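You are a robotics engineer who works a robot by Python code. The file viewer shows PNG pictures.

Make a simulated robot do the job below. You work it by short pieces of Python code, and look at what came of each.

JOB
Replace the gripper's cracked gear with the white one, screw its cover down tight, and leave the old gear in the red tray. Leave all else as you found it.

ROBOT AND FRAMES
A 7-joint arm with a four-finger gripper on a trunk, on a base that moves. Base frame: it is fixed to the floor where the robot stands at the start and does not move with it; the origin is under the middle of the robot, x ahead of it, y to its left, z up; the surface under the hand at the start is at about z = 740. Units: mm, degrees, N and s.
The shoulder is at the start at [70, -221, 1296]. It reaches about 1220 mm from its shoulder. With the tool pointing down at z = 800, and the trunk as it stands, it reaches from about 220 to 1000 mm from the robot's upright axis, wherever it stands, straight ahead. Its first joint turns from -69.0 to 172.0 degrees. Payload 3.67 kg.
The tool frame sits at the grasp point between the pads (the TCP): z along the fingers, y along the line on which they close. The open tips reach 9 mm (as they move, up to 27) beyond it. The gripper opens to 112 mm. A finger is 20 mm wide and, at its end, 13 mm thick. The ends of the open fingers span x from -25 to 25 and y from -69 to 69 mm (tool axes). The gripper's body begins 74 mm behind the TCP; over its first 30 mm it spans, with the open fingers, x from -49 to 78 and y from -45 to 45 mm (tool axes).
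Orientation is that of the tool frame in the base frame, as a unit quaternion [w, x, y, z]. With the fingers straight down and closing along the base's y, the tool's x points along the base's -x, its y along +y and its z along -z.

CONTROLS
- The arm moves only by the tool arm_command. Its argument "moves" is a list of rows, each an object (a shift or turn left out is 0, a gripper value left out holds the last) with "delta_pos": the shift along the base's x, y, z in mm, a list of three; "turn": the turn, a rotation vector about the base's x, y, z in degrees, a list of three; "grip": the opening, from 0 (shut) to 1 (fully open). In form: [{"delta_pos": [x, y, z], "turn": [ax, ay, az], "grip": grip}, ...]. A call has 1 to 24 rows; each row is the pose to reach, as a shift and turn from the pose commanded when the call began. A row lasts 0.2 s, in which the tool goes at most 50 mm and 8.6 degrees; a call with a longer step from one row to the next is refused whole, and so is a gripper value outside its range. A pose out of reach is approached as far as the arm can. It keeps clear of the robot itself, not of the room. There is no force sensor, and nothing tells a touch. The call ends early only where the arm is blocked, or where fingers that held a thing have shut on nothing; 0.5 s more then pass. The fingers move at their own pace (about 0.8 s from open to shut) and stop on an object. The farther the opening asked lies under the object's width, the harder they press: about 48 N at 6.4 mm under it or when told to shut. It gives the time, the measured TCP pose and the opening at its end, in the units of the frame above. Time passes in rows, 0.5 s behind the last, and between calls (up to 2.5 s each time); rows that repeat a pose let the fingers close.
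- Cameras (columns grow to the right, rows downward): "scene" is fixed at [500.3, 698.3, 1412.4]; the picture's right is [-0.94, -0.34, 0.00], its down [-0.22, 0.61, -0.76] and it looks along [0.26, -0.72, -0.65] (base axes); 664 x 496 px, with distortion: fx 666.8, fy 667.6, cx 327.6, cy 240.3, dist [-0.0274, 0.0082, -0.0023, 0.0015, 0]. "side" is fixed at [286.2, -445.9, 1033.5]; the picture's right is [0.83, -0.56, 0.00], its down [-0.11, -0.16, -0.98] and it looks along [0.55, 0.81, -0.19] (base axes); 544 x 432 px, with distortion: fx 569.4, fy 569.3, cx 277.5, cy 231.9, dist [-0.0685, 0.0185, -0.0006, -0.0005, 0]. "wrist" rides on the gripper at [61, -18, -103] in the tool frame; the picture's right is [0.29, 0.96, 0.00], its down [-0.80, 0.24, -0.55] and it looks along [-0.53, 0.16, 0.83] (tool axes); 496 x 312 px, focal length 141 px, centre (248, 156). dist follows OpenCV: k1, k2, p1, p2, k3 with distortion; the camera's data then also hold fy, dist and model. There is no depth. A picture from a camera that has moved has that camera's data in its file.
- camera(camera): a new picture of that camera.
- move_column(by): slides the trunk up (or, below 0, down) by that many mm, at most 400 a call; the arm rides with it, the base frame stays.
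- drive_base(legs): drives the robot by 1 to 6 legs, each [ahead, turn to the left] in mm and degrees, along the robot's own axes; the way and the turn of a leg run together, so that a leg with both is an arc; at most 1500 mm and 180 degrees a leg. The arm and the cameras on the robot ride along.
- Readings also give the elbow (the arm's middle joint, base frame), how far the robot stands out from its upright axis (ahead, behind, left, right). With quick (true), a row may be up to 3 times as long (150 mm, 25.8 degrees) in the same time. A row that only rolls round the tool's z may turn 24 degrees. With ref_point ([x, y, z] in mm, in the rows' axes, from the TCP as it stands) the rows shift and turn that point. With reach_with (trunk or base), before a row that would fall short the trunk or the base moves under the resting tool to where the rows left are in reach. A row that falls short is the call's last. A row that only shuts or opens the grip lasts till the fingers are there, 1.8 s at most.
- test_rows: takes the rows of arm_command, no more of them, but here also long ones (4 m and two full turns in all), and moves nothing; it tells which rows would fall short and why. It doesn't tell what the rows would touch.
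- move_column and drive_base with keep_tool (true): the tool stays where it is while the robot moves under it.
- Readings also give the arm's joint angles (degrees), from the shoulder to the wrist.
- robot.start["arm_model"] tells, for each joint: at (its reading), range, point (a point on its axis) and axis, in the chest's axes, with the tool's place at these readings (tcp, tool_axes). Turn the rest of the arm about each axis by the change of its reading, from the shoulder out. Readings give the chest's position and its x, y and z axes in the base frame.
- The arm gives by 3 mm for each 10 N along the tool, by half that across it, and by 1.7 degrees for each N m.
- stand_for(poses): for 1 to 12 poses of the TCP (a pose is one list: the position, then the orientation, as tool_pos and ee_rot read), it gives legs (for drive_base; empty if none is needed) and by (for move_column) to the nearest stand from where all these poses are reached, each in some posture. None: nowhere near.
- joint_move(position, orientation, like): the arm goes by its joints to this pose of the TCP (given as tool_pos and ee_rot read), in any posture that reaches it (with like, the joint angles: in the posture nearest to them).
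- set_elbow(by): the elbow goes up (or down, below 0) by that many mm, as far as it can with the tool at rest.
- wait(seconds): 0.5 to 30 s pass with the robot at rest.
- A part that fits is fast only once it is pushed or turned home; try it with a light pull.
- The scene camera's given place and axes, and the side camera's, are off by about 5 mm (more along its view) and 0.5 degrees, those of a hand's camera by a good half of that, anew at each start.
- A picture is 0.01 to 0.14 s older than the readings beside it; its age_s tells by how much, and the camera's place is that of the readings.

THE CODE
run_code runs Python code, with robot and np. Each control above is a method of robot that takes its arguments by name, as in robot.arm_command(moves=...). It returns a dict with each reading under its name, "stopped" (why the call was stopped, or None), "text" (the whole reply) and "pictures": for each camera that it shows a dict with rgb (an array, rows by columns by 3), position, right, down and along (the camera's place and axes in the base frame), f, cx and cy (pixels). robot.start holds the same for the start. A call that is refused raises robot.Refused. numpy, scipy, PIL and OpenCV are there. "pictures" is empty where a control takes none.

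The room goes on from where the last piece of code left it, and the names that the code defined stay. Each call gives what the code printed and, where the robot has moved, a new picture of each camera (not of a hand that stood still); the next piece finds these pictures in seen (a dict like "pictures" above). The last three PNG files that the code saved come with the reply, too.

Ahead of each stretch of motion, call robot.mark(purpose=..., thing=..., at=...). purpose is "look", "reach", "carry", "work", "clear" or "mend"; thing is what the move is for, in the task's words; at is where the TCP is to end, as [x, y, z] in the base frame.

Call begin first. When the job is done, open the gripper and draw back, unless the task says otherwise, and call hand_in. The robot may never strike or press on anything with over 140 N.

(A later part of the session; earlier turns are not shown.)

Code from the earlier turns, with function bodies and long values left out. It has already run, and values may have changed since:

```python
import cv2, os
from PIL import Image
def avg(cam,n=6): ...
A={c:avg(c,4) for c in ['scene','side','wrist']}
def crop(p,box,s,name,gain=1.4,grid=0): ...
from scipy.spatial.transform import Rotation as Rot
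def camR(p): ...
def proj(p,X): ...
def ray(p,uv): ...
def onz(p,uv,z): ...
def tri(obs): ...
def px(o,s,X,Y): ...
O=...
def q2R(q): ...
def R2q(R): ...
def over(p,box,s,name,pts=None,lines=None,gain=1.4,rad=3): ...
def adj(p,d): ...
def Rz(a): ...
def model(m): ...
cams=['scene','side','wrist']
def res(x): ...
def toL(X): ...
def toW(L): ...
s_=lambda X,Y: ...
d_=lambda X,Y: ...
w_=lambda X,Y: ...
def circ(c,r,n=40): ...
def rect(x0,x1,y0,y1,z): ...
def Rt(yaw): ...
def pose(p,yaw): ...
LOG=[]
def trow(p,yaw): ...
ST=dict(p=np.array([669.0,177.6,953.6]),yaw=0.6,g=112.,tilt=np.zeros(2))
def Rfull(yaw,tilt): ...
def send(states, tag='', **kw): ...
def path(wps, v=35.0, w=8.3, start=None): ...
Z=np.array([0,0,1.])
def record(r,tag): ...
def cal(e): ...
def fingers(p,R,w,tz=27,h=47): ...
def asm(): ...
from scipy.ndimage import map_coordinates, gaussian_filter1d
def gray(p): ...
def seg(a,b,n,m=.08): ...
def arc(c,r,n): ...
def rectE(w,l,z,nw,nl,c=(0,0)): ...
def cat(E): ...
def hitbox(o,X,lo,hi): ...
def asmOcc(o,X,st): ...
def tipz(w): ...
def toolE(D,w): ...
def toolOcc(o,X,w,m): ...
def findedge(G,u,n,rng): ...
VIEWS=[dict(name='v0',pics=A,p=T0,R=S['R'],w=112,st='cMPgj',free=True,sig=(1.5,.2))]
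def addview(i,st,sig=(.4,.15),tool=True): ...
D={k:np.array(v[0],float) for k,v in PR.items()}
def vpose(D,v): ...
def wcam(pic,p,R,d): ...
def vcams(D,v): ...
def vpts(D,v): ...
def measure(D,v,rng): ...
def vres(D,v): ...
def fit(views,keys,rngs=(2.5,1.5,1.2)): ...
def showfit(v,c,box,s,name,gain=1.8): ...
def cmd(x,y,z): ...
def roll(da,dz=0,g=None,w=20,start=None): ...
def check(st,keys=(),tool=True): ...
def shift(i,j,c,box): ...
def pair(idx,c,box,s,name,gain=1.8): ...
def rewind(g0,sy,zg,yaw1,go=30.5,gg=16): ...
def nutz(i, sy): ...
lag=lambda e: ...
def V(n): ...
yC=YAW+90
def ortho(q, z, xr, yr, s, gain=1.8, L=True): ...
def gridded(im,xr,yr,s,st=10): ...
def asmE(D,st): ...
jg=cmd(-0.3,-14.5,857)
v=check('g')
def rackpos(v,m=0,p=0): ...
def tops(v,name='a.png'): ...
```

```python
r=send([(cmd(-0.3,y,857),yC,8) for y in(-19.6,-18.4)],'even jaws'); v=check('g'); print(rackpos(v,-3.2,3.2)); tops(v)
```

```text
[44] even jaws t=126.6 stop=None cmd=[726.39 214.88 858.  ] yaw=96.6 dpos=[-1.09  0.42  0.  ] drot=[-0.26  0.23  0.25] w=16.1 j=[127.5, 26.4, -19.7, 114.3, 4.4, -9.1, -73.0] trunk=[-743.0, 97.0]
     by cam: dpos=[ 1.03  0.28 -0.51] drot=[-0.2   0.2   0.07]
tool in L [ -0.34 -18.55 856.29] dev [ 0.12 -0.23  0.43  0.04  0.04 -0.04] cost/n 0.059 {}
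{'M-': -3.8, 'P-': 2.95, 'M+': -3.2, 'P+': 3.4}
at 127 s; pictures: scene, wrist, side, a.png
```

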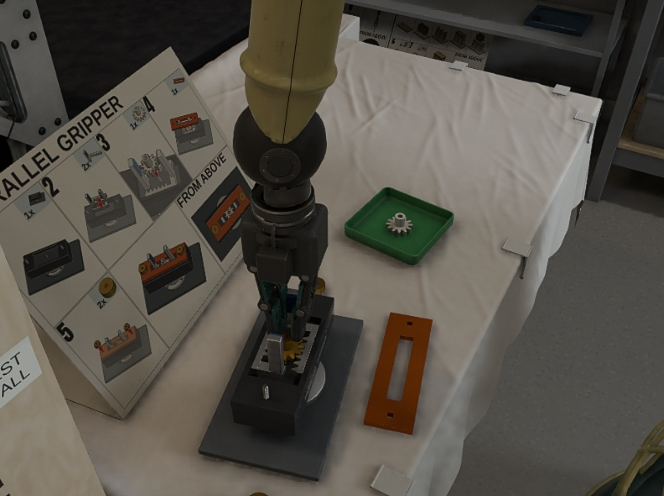

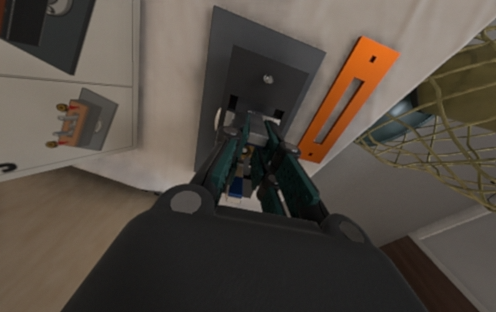

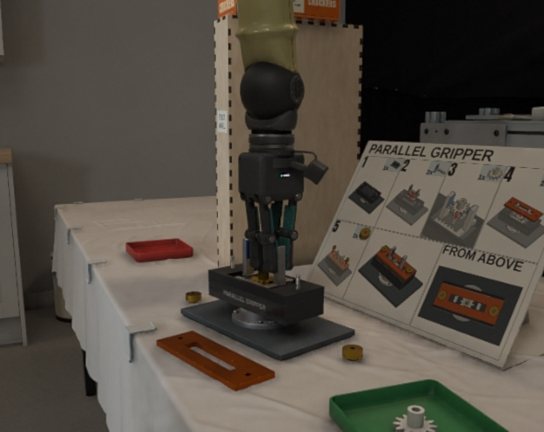

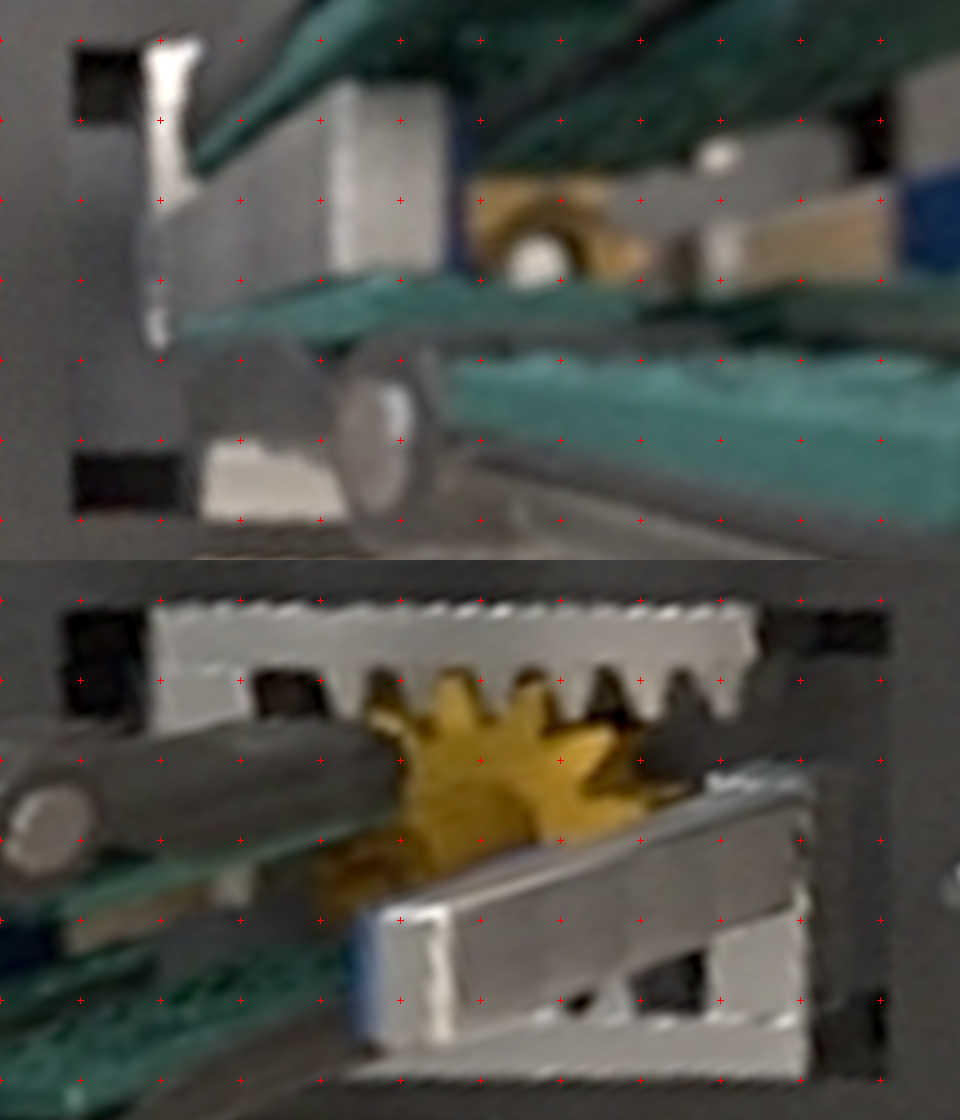

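```python
gG=cmd(0,-0.3,840.5)
robot.mark(purpose='reach',thing="the cracked gear",at=list(gG))
r=send([(ST['p'],yC,23),(cmd(0,-4,857),yC,23),(cmd(0,-0.3,852),yC,22),(gG+Z*2,yC,22),(gG,yC,22),(gG,yC,3)],'grasp gear'); v=check('g'); print(rackpos(v,-3.2,3.2)); tops(v); iOld=len(LOG)-1
pair([38,-1],'wrist',(225,95,290,175),8,'c.png',2.5)
```

```text
[45] grasp gear t=128.6 stop=None cmd=[724.63 232.9  841.5 ] yaw=96.6 dpos=[-1.63  0.    1.8 ] drot=[-0.28  0.55  0.25] w=12.0 j=[125.0, 25.6, -17.7, 112.6, 4.9, -9.0, -71.7] trunk=[-743.0, 97.0]
     by cam: dpos=[ 0.59 -0.23  1.04] drot=[-0.24  0.19  0.09]
tool in L [ -0.08  -0.14 840.57] dev [ 0.02  0.07  1.2   0.01  0.   -0.04] cost/n 0.058 {}
{'M-': -3.7, 'P-': 3.25, 'M+': -3.15, 'P+': 3.6}
at 129 s; pictures: scene, wrist, side, a.png, c.png
```

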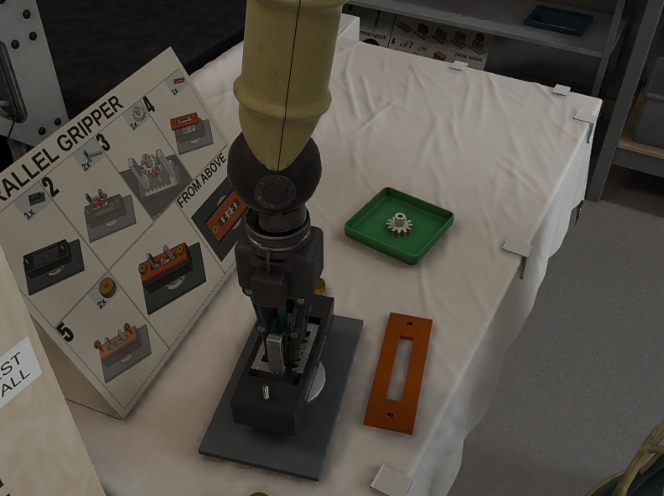

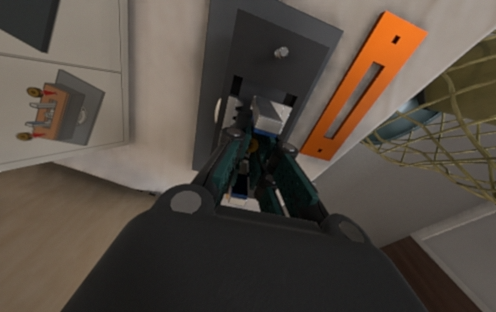

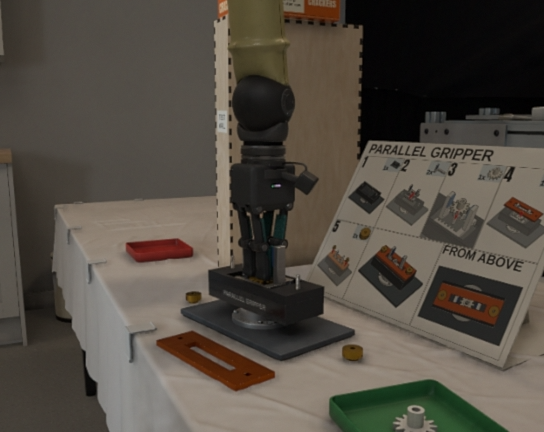

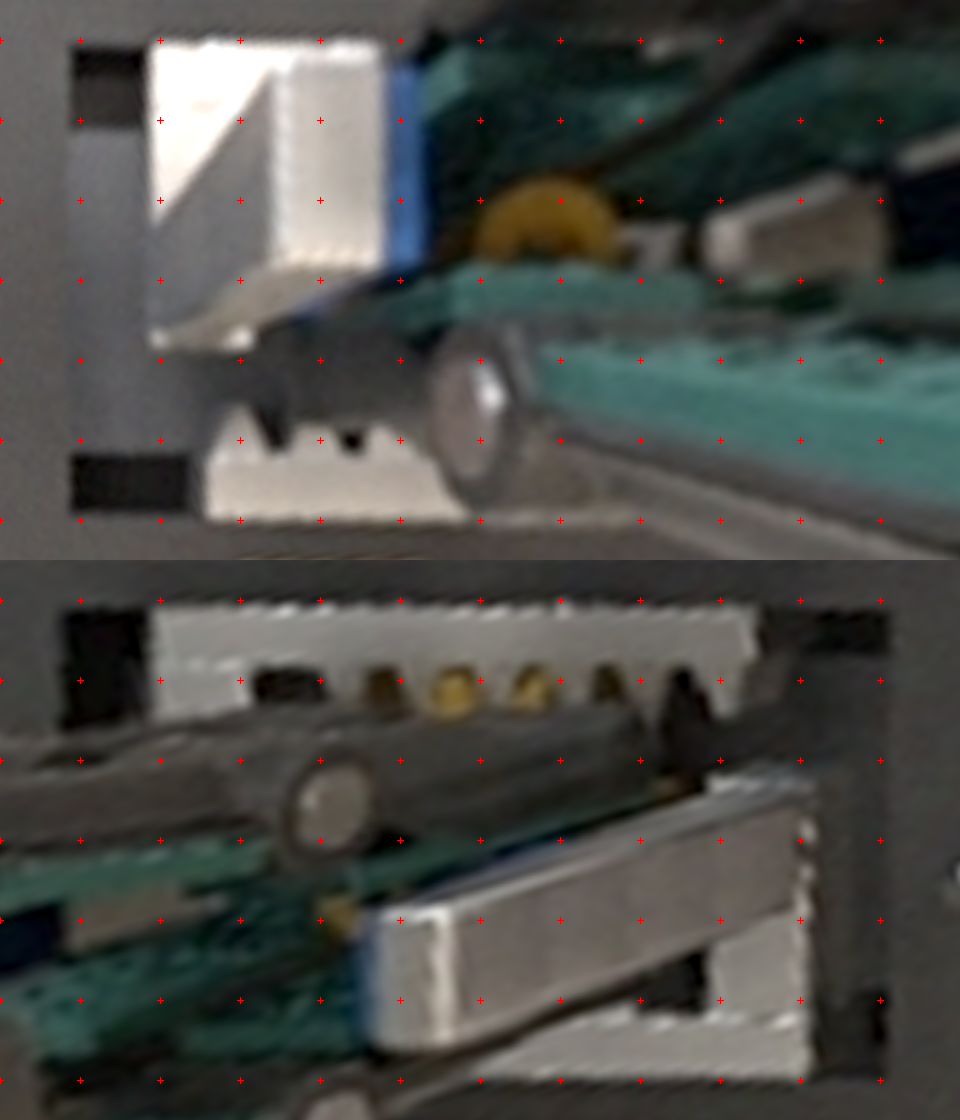

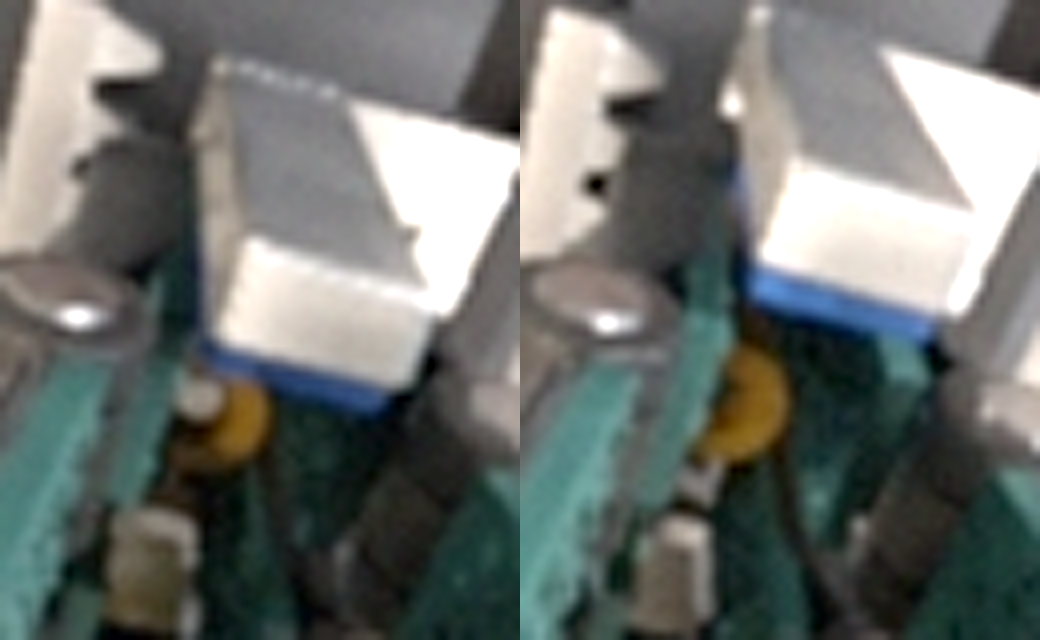

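```python
robot.mark(purpose='carry',thing="the cracked gear",at=[770,730,785])
r=send([(gG+Z*z,yC,3) for z in(2.5,7,14,23,36,52,68,76)],'lift gear'); v=check(''); print(rackpos(v,-3.2,3.2)); tops(v)
addview(27,'cg'); fit(VIEWS[-1:],[])
qs=adj(LOG[33]['pics']['side'],D['side']); qw=vcams(D,V(27))['wrist']
crop(qw,(350,165,470,250),8,'b.png',1.8); pair([-1],'side',(200,170,330,300),8,'c.png')
```

```text
[46] lift gear t=130.5 stop=None cmd=[724.63 232.9  917.5 ] yaw=96.6 dpos=[1.07 1.4  2.5 ] drot=[-0.19  0.48  0.25] w=11.6 j=[133.5, 22.1, -21.7, 116.0, 6.6, -14.2, -73.1] trunk=[-743.0, 97.0]
     by cam: dpos=[0.64 0.95 1.57] drot=[-0.15  0.29  0.06]
tool in L [  0.25   0.79 916.54] dev [ 0.48  1.09  1.17  0.   -0.08 -0.03] cost/n 0.066 {}
{'M-': -4.15, 'P-': 2.5, 'M+': -3.25, 'P+': 3.55}
at 131 s; pictures: scene, wrist, side, a.png, b.png, c.png
```

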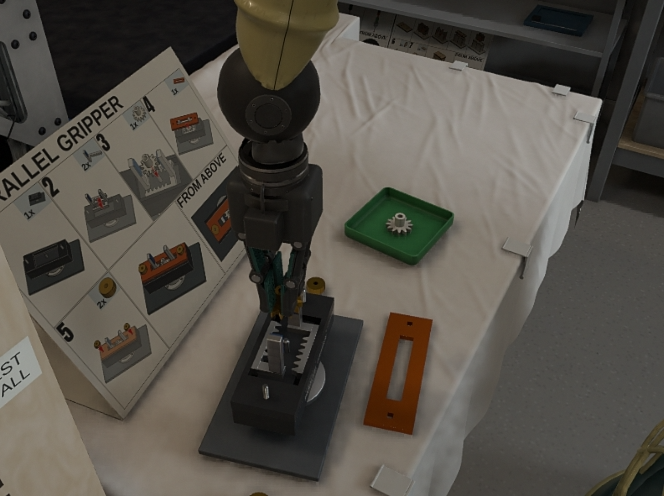

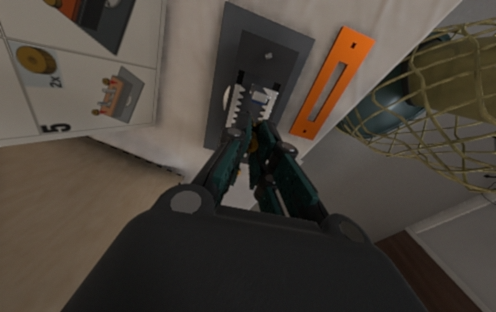

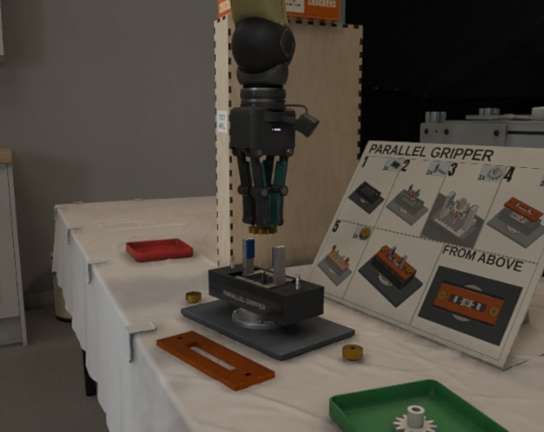

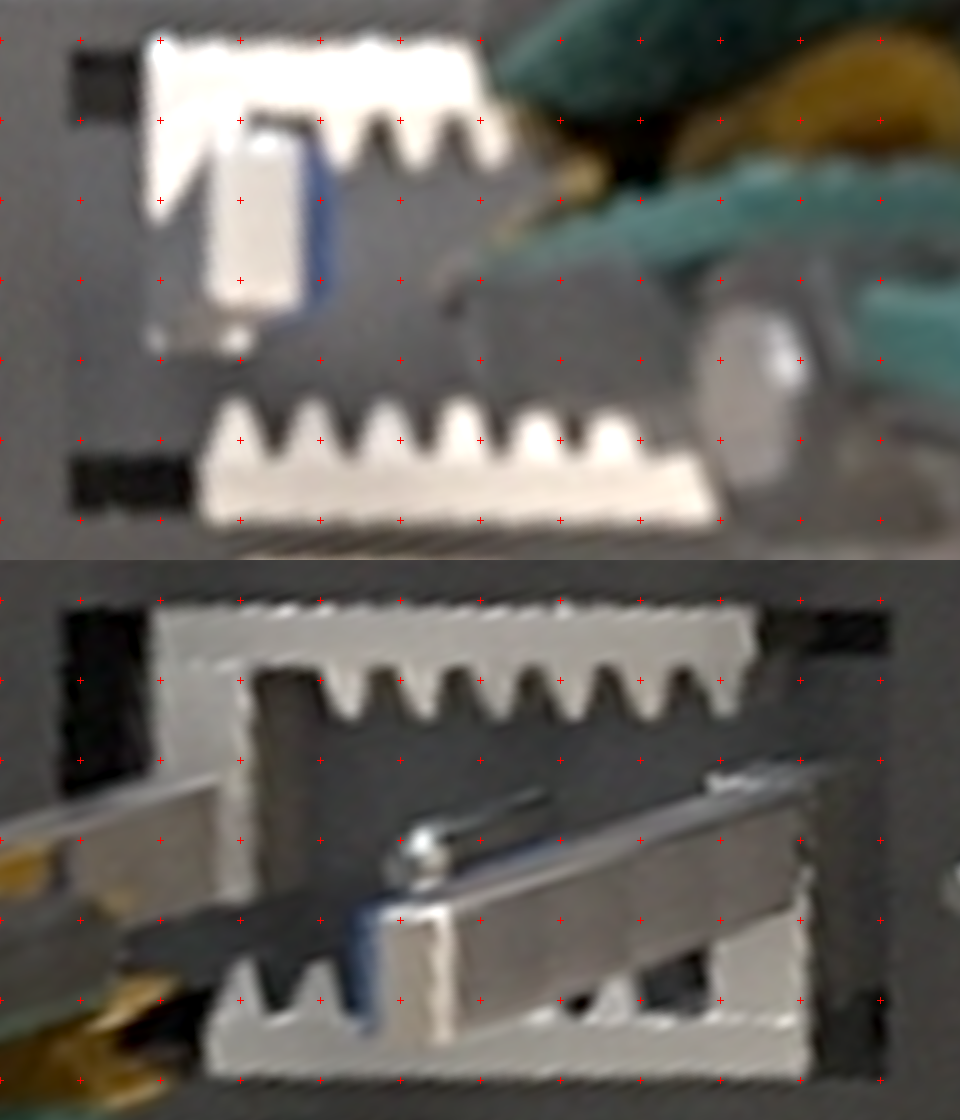

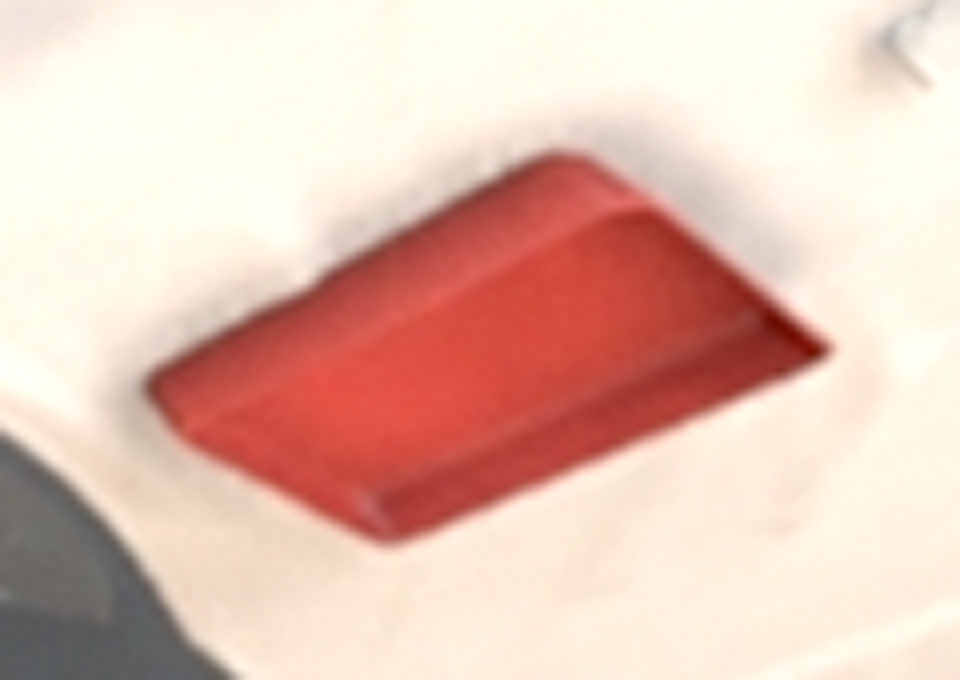

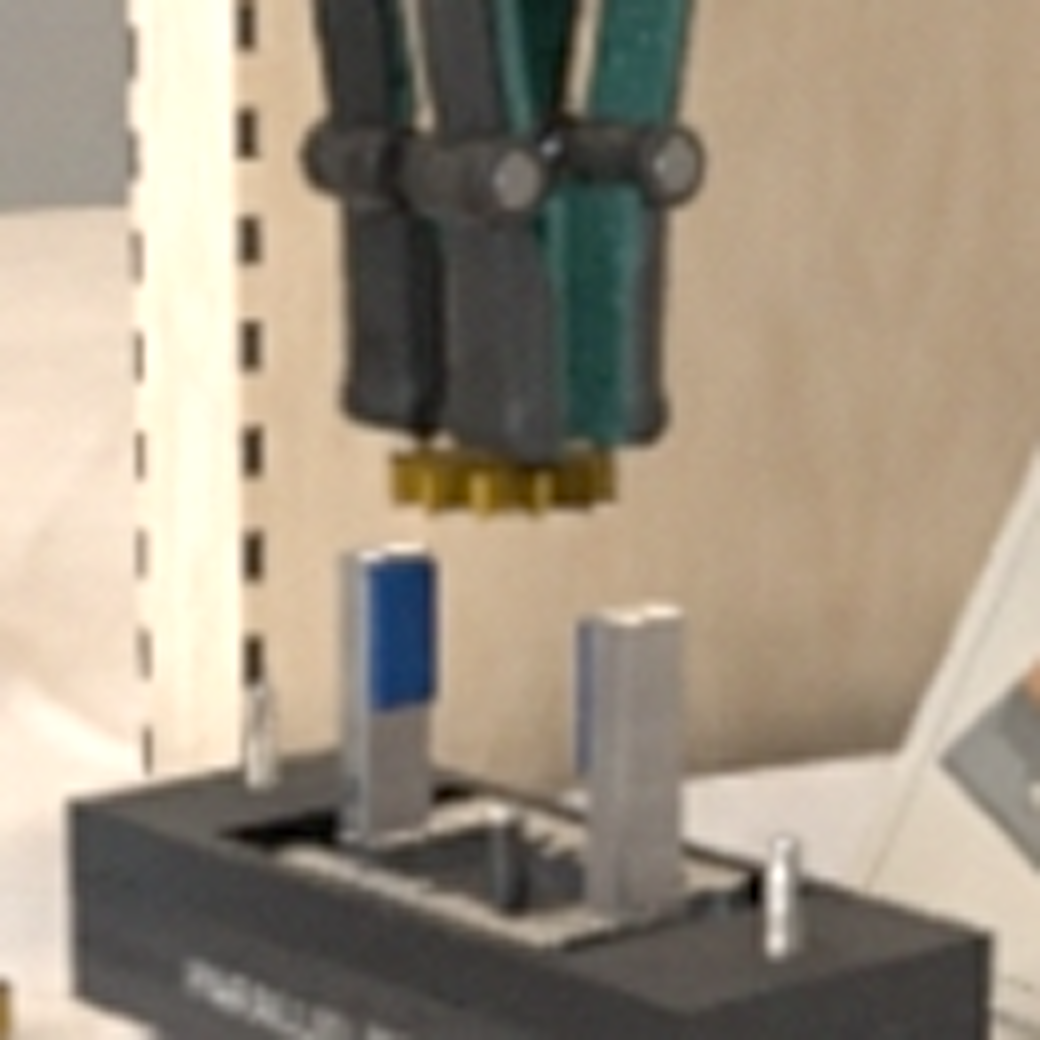

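```python
RT=[]
for a,b in(((650,203),(268,288)),((836,348),(160,178)),((390,548),(680,133)),((182,438),(830,232))):
    ua,ub=px((350,165),8,*a),px((110,225),10,*b); X,e=tri([(qw,ua),(qs,ub)]); RT.append(X); print(X,e,onz(qw,ua,760),onz(qs,ub,760))
print(np.mean(RT,0))
q0=vcams(D,VIEWS[0])['wrist']
def az(obs):
    Am=[];bm=[]
    for p,u in obs:
        o,d=ray(p,u); n=np.array([-d[1],d[0]]); n/=np.linalg.norm(n); Am.append(n); bm.append(n@o[:2])
    return np.linalg.lstsq(np.array(Am),np.array(bm),rcond=None)[0]
qc=adj(A['scene'],D['scene'])
print('box near',az([(q0,px((340,130),6,455,1020)),(qs,(230,200)),(qc,(52,372))]),'far',az([(q0,px((340,130),6,650,1030)),(qs,(216,200))]))
def test(states):
    R0=Rt(ST['yaw']); return robot.test_rows(moves=[dict(delta_pos=[float(a) for a in s[0]-ST['p']],turn=[0,0,float(s[1]-ST['yaw'])]) for s in states])['text']
print(test([(np.array([690,500,917.]),70),(np.array([760,725,860.]),50),(np.array([760,725,780.]),50)]))
```

```text
[709.8  713.3  756.76] [2.57 2.57] [707.85 711.11 760.  ] [703.76 691.48 760.  ]
[725.16 821.44 759.65] [1.71 1.71] [724.6 824.7 760. ] [723.37 813.09 760.  ]
[852.84 812.93 756.97] [1.58 1.58] [849.36 807.44 760.  ] [846.5  795.39 760.  ]
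[834.53 692.83 756.4 ] [1.54 1.54] [830.38 686.85 760.  ] [828.15 676.1  760.  ]
[780.58 760.13 757.44]
box near [809.57 465.93] far [881.05 661.52]
every row is in reach
at 131 s; pictures: scene, wrist, side
```

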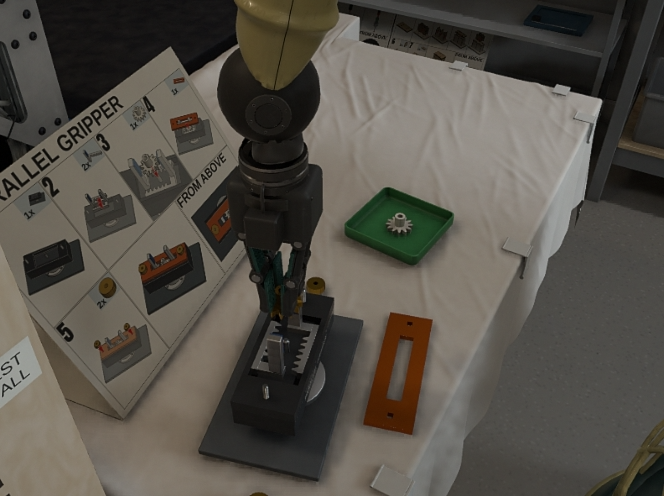

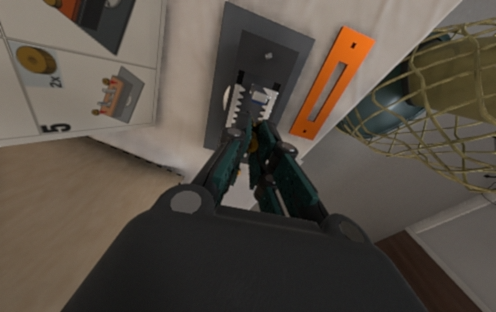

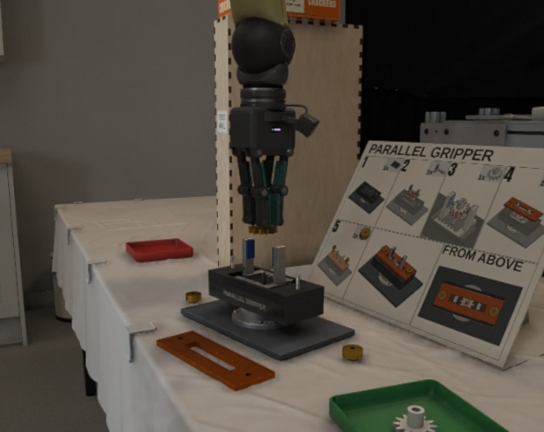

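```python
tR=np.array([766,752,781.])
wp=[(np.array([700,380,922.]),yC,3),(np.array([695,540,915.]),yC,3),(np.array([735,690,885.]),yC,3),(tR+[-3,-6,62],yC,3),(tR+Z*30,yC,3)]
print(test(wp+[(tR,yC)]))
robot.mark(purpose='carry',thing="the cracked gear",at=list(tR))
r=send(path(wp,v=40),'over red'); print([l for l in r['text'].split('\n') if 'elbow' in l])
def wnow(i=-1):
    e=LOG[i]; R=Rot.from_matrix([e['R'],e['Rw']]).mean().as_matrix(); p=(e['cp']*2+e['pos']+e['pw'])/4
    E=dict(D); E['tmp']=np.zeros(6); p,R=vpose(E,dict(name='tmp',free=False,p=p,R=R)); return wcam(e['pics']['wrist'],p,R,D['wrist']),p,R
q,p,R=wnow(); print(p)
Image.fromarray(gridded(ortho(q,758,(680,880),(660,860),5,L=False),(680,880),(660,860),5,20)).save('a.png'); pair([-1],'side',(110,180,220,275),9,'c.png')
```

```text
every row is in reach
[47] over red t=134.3 stop=None cmd=[766. 752. 811.] yaw=96.6 dpos=[-2.8 -1.  -0.9] drot=[-0.09  0.24  0.09] w=11.6 j=[83.9, 2.5, -11.8, 19.6, 13.5, -65.0, -43.0] trunk=[-743.0, 97.0]
     by cam: dpos=[-0.71 -0.85 -1.02] drot=[ 0.01  0.14 -0.18]
['elbow: [506.9, 383.0, 1203.6]']
[764.58 748.72 808.92]
at 134 s; pictures: scene, wrist, side, a.png, c.png
```

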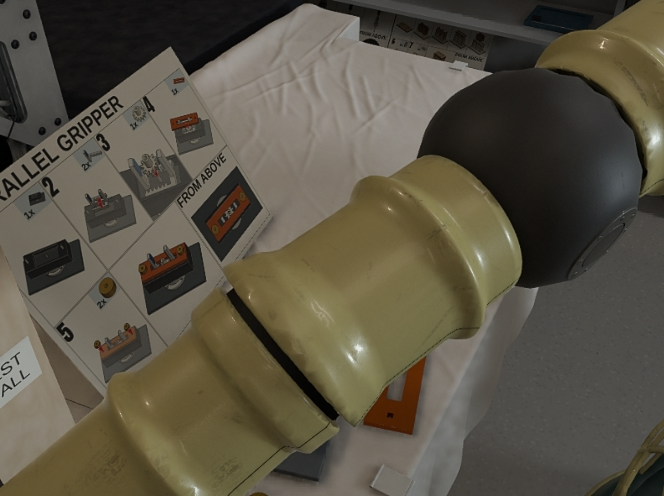

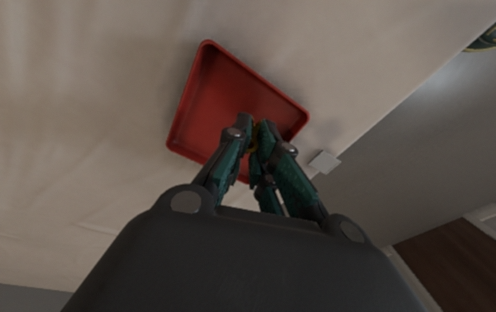

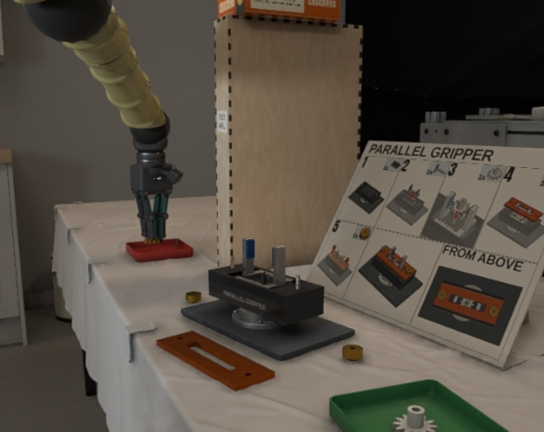

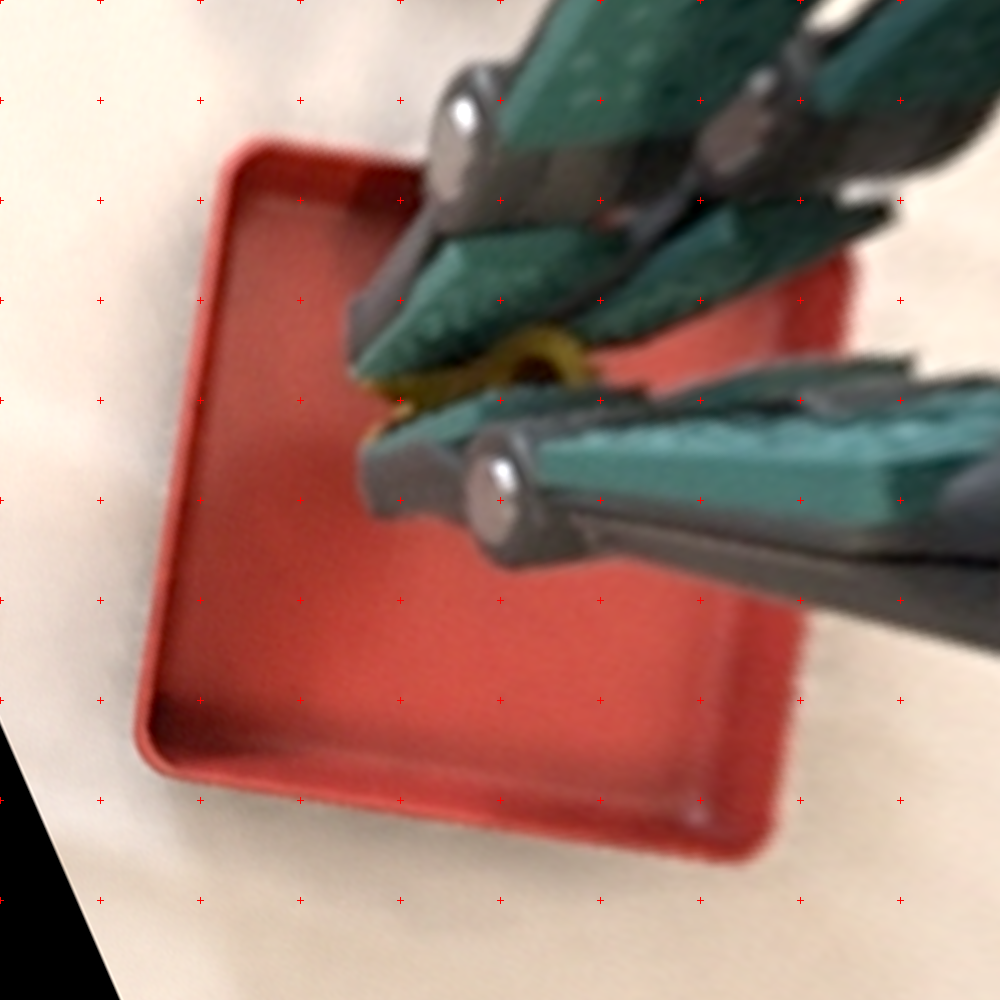

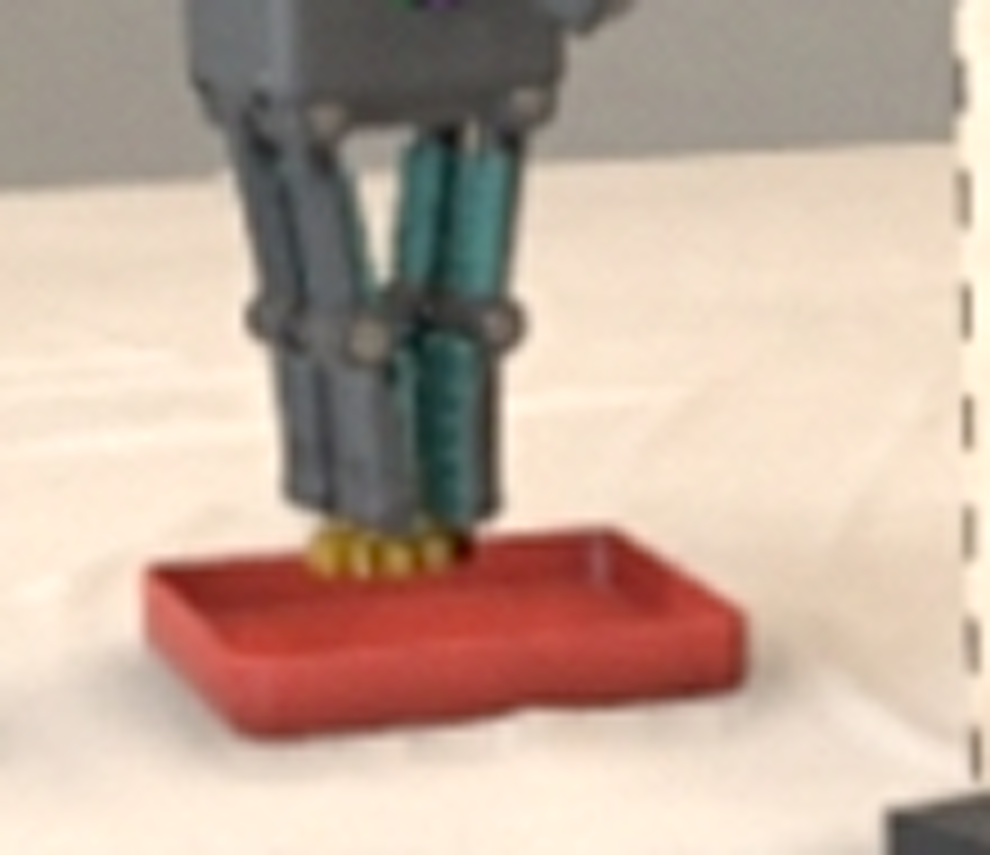

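```python
r=send([(tR+Z*z,yC,3) for z in(17,6,1.5,0.3)],'in red')
pair([-2,-1],'side',(110,180,220,275),6,'c.png')
G3={}
for nm,v in (('v0',VIEWS[0]),('L7',V(7)),('L12',V(12)),('L36',V(36))):
    G3[nm]=vcams(D,v)
ob=[(G3['v0'][c],O[c]['g']) for c in cams]; gw,e=tri(ob); print(gw,e, tri(ob[:2]))
xr=(gw[0]-30,gw[0]+30); yr=(gw[1]-30,gw[1]+30)
qq=[G3['L36']['scene'],G3['L36']['side'],G3['v0']['wrist'],G3['L7']['wrist'],G3['L12']['wrist']]
def cm(im):
    im=im.copy(); cv2.drawMarker(im,(im.shape[1]//2,im.shape[0]//2),(255,0,0),cv2.MARKER_CROSS,9,1); return im
Image.fromarray(np.vstack([np.hstack([cm(ortho(q,z,xr,yr,5,1.4,L=False)[:300,:300]) for q in qq]) for z in(gw[2],gw[2]-16)])).save('a.png')
```

```text
[48] in red t=135.1 stop=None cmd=[766.  752.  781.3] yaw=96.6 dpos=[-3.1 -0.3 12. ] drot=[-0.09  0.24  0.09] w=11.6 j=[77.9, 3.7, -8.5, 8.7, 9.8, -69.6, -41.3] trunk=[-743.0, 97.0]
     by cam: dpos=[-2.67 -1.26 11.99] drot=[-0.11  0.24  0.01]
[ 680.92 -108.77  764.23] [0.39 0.34 0.53] (array([ 680.8 , -109.12,  764.46]), array([0.15, 0.15]))
at 135 s; pictures: scene, wrist, side, c.png, a.png
```

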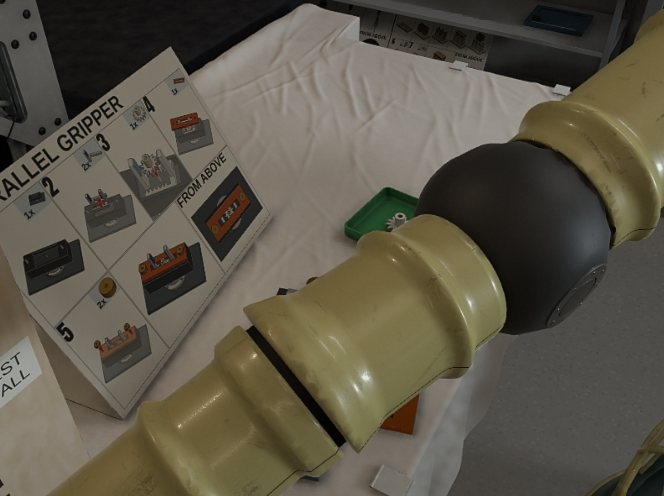

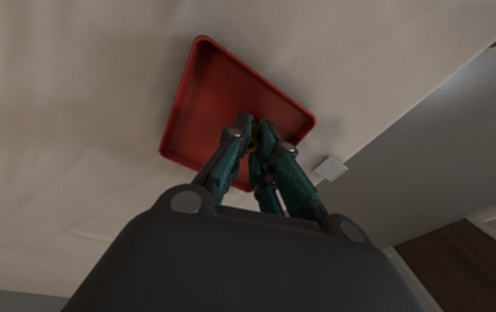

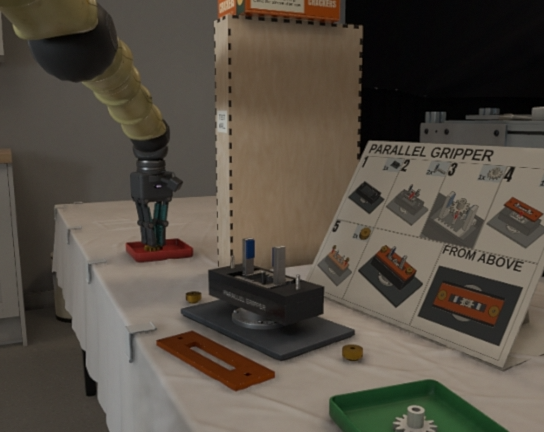

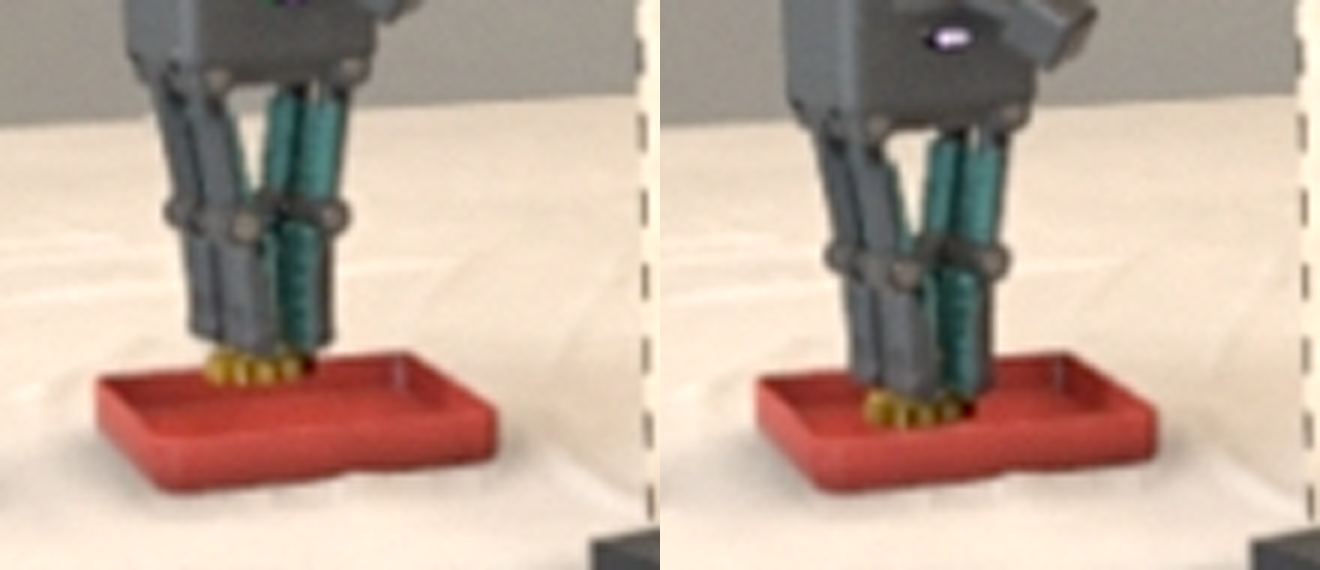

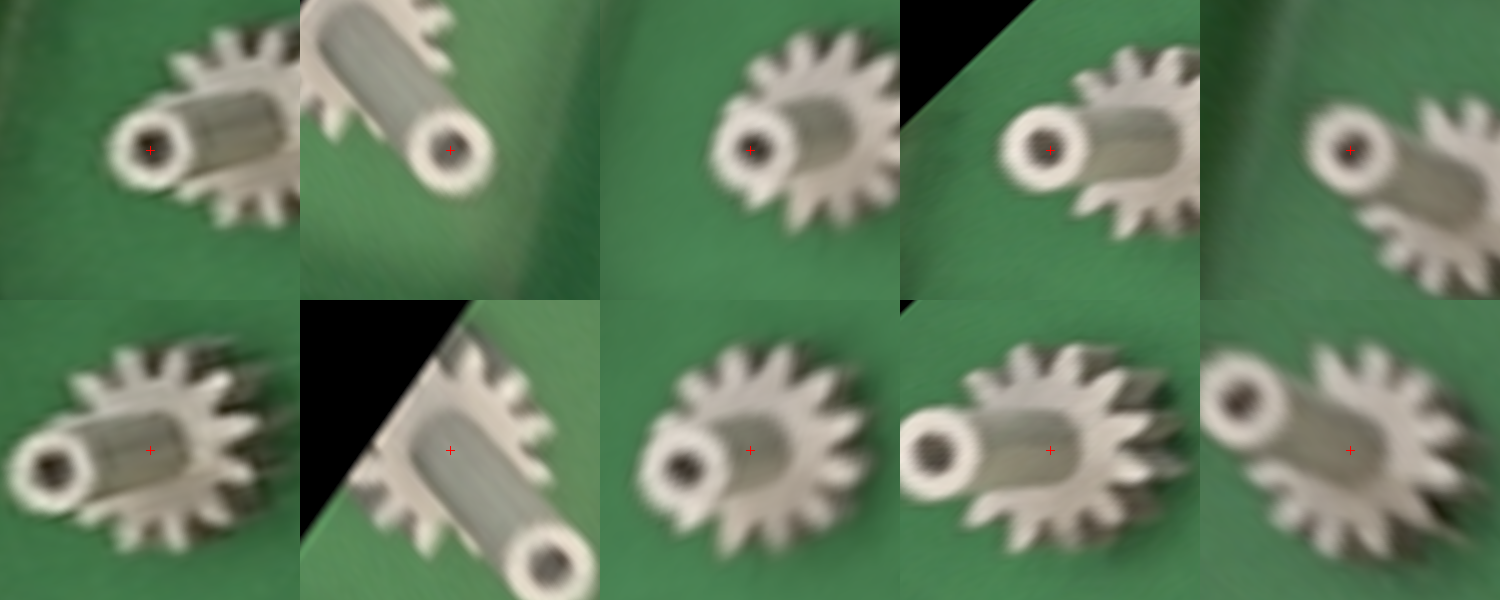

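```python
print(r['text'])
print(robot.test_rows(moves=[dict(delta_pos=[0,0,-12])])['text'])
print(robot.test_rows(moves=[dict(delta_pos=[-3,-5,-12])])['text'])
print(robot.test_rows(moves=[dict(delta_pos=[0,0,0])])['text'])
for dz in(-20,-30,-40,-60): print(dz,robot.test_rows(moves=[dict(delta_pos=[0,0,dz])])['text'])
```

```text
clock: 135.1
tool_pos: [762.9, 751.7, 793.3]
ee_rot: [0.002, 0.747, -0.665, -0.001]
grip_width: 11.6
joint angles: [77.9, 3.7, -8.5, 8.7, 9.8, -69.6, -41.3]
elbow: [506.5, 369.7, 1151.9]
out of reach, approached as far as the arm can: row 2 (row 2: the arm is stretched; short by 6.0 mm and 0.0 degrees)
joints allow a turn about the tool's z of: [210.0, -130.0]
trunk travel left (down, up): [-743.0, 97.0]
robot x, y, heading: [-5.4, 2.1, 60.7]
stands out: [1081.0, 280.0, 300.0, 372.0]
chest position: [1.0, 0.1, 1293.4]
chest axes: [[0.4905, 0.8714, -0.0002], [-0.8714, 0.4905, 0.0003], [0.0004, 0.0, 1.0]]
would fall short: row 1 (row 1: the arm is stretched; short by 8.0 mm and 0.0 degrees; the last pose is in reach with the trunk moved by -50.0 mm; with reach_with the robot looks for a place from which the rows are in reach)
every row is in reach
every row is in reach
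-20 would fall short: row 1 (row 1: the arm is stretched; short by 16.0 mm and 0.0 degrees; the last pose is in reach with the trunk moved by -50.0 mm; with reach_with the robot looks for a place from which the rows are in reach)
-30 would fall short: row 1 (row 1: the arm is stretched; short by 26.0 mm and 0.0 degrees; the last pose is in reach with the trunk moved by -50.0 mm; with reach_with the robot looks for a place from which the rows are in reach)
-40 would fall short: row 1 (row 1: the arm is stretched; short by 36.0 mm and 0.0 degrees; the last pose is in reach with the trunk moved by -50.0 mm; with reach_with the robot looks for a place from which the rows are in reach)
-60 would fall short: row 1 (row 1: the arm is stretched; short by 56.0 mm and 0.0 degrees; the last pose is in reach with the trunk moved by -100.0 mm; with reach_with the robot looks for a place from which the rows are in reach)
at 135 s; pictures: scene, wrist, side
```

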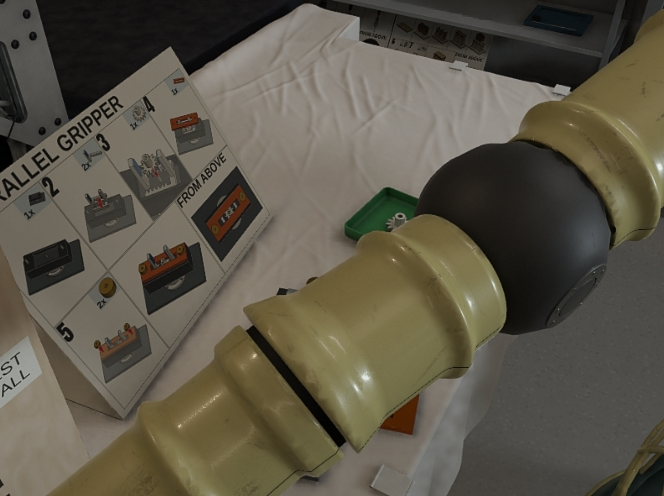

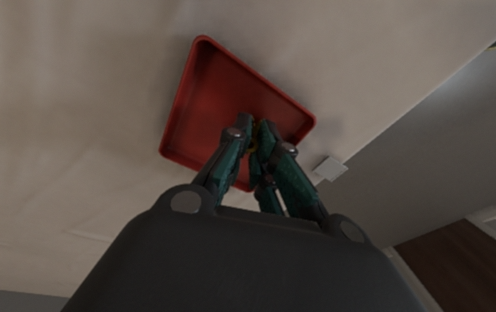

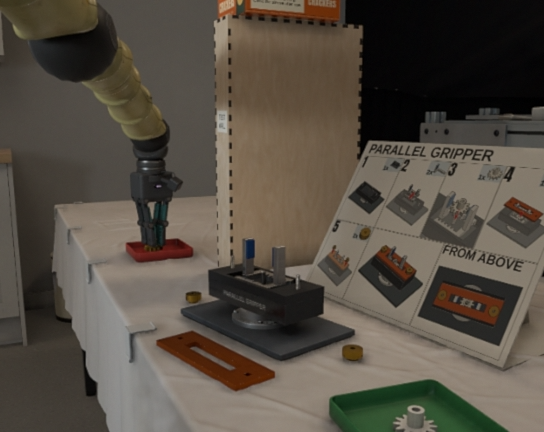

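```python
ST['p']=np.array([766,752,793.])
_send=send
def send(states,tag='',**kw):
    for i in range(0,len(states),24):
        r=_send(states[i:i+24],tag,**kw)
        if 'out of reach' in r['text'] or 'blocked' in r['text']: print(r['text']); raise RuntimeError('short')
    return r
tR=np.array([760,743,781.])
robot.mark(purpose='carry',thing="the cracked gear",at=list(tR))
r=send([(tR+[1.5,2,8],yC,3),(tR+Z*2.5,yC,3),(tR,yC,3)],'in red')
pair([-2,-1],'side',(110,180,220,275),6,'c.png')
def phase(q,c,z,rr=(16.5,17.5,18.5,19.5),mask=None,ch=0):
    th=np.arange(0,360,1.); pr=0
    for R_ in rr:
        u=proj(q,np.c_[c[0]+R_*np.cos(np.radians(th)),c[1]+R_*np.sin(np.radians(th)),np.full(360,z)]); pr=pr+map_coordinates(np.asarray(q['rgb'],float)[...,ch],[u[:,1],u[:,0]],order=3)/len(rr)
    pr=gaussian_filter1d(pr,2.5,mode='wrap'); pk=[i for i in range(360) if pr[i]>pr[i-1] and pr[i]>=pr[(i+1)%360]]
    out=[]
    for i in pk:
        a,b,c_=pr[i-1],pr[i],pr[(i+1)%360]; t=i+.5*(a-c_)/(a-2*b+c_); out.append((int(t),round(float(t%30),1),int(b-max(pr[i-15],pr[(i+15)%360]))))
    return out
for q in qq: print(phase(q,gw,gw[2]-16))
```

```text
[49] in red t=136.0 stop=None cmd=[760. 743. 781.] yaw=96.6 dpos=[-2.9 -0.9  0.9] drot=[-0.09  0.24  0.09] w=11.6 j=[83.4, 2.0, -12.7, 22.2, 14.7, -62.0, -43.6] trunk=[-743.0, 97.0]
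     by cam: dpos=[-0.85 -1.39  0.08] drot=[-0.04  0.06 -0.1 ]
[(16, 16.1, 57), (45, 15.4, 66), (75, 16.0, 79), (105, 15.6, 95), (135, 15.6, 92), (164, 14.2, 71), (194, 14.1, 55), (223, 13.4, 65), (263, 23.8, 47), (299, 30.0, 26), (316, 16.3, -23), (346, 16.6, 52)]
[(11, 11.5, 14), (42, 12.8, 0), (55, 25.5, -19), (76, 16.0, 41), (106, 16.2, 61), (135, 15.9, 71), (165, 15.5, 75), (186, 6.5, -55), (286, 16.9, 57), (314, 14.7, 52), (343, 13.4, 68)]
[(17, 17.9, 28), (47, 18.0, 37), (76, 16.0, 60), (104, 14.7, 73), (132, 13.0, 65), (162, 12.0, 67), (191, 11.7, 60), (222, 12.3, 56), (269, 29.3, 20), (302, 2.4, -2), (316, 16.2, 3), (347, 17.9, 63)]
[(11, 11.9, 27), (43, 13.9, 57), (75, 15.8, 89), (107, 17.5, 85), (138, 18.7, 84), (169, 19.1, 76), (198, 18.1, 50), (226, 16.4, 43), (259, 19.8, 9), (282, 13.0, 13), (311, 11.8, 53), (342, 12.1, 74)]
[(14, 14.5, 47), (47, 17.1, 43), (76, 16.3, 64), (103, 13.9, 50), (133, 13.7, 46), (163, 13.5, 42), (193, 13.6, 57), (238, 28.6, 0), (251, 11.8, 0), (285, 15.4, 36), (315, 16.0, 47), (345, 15.2, 45)]
at 136 s; pictures: scene, wrist, side, c.png
```

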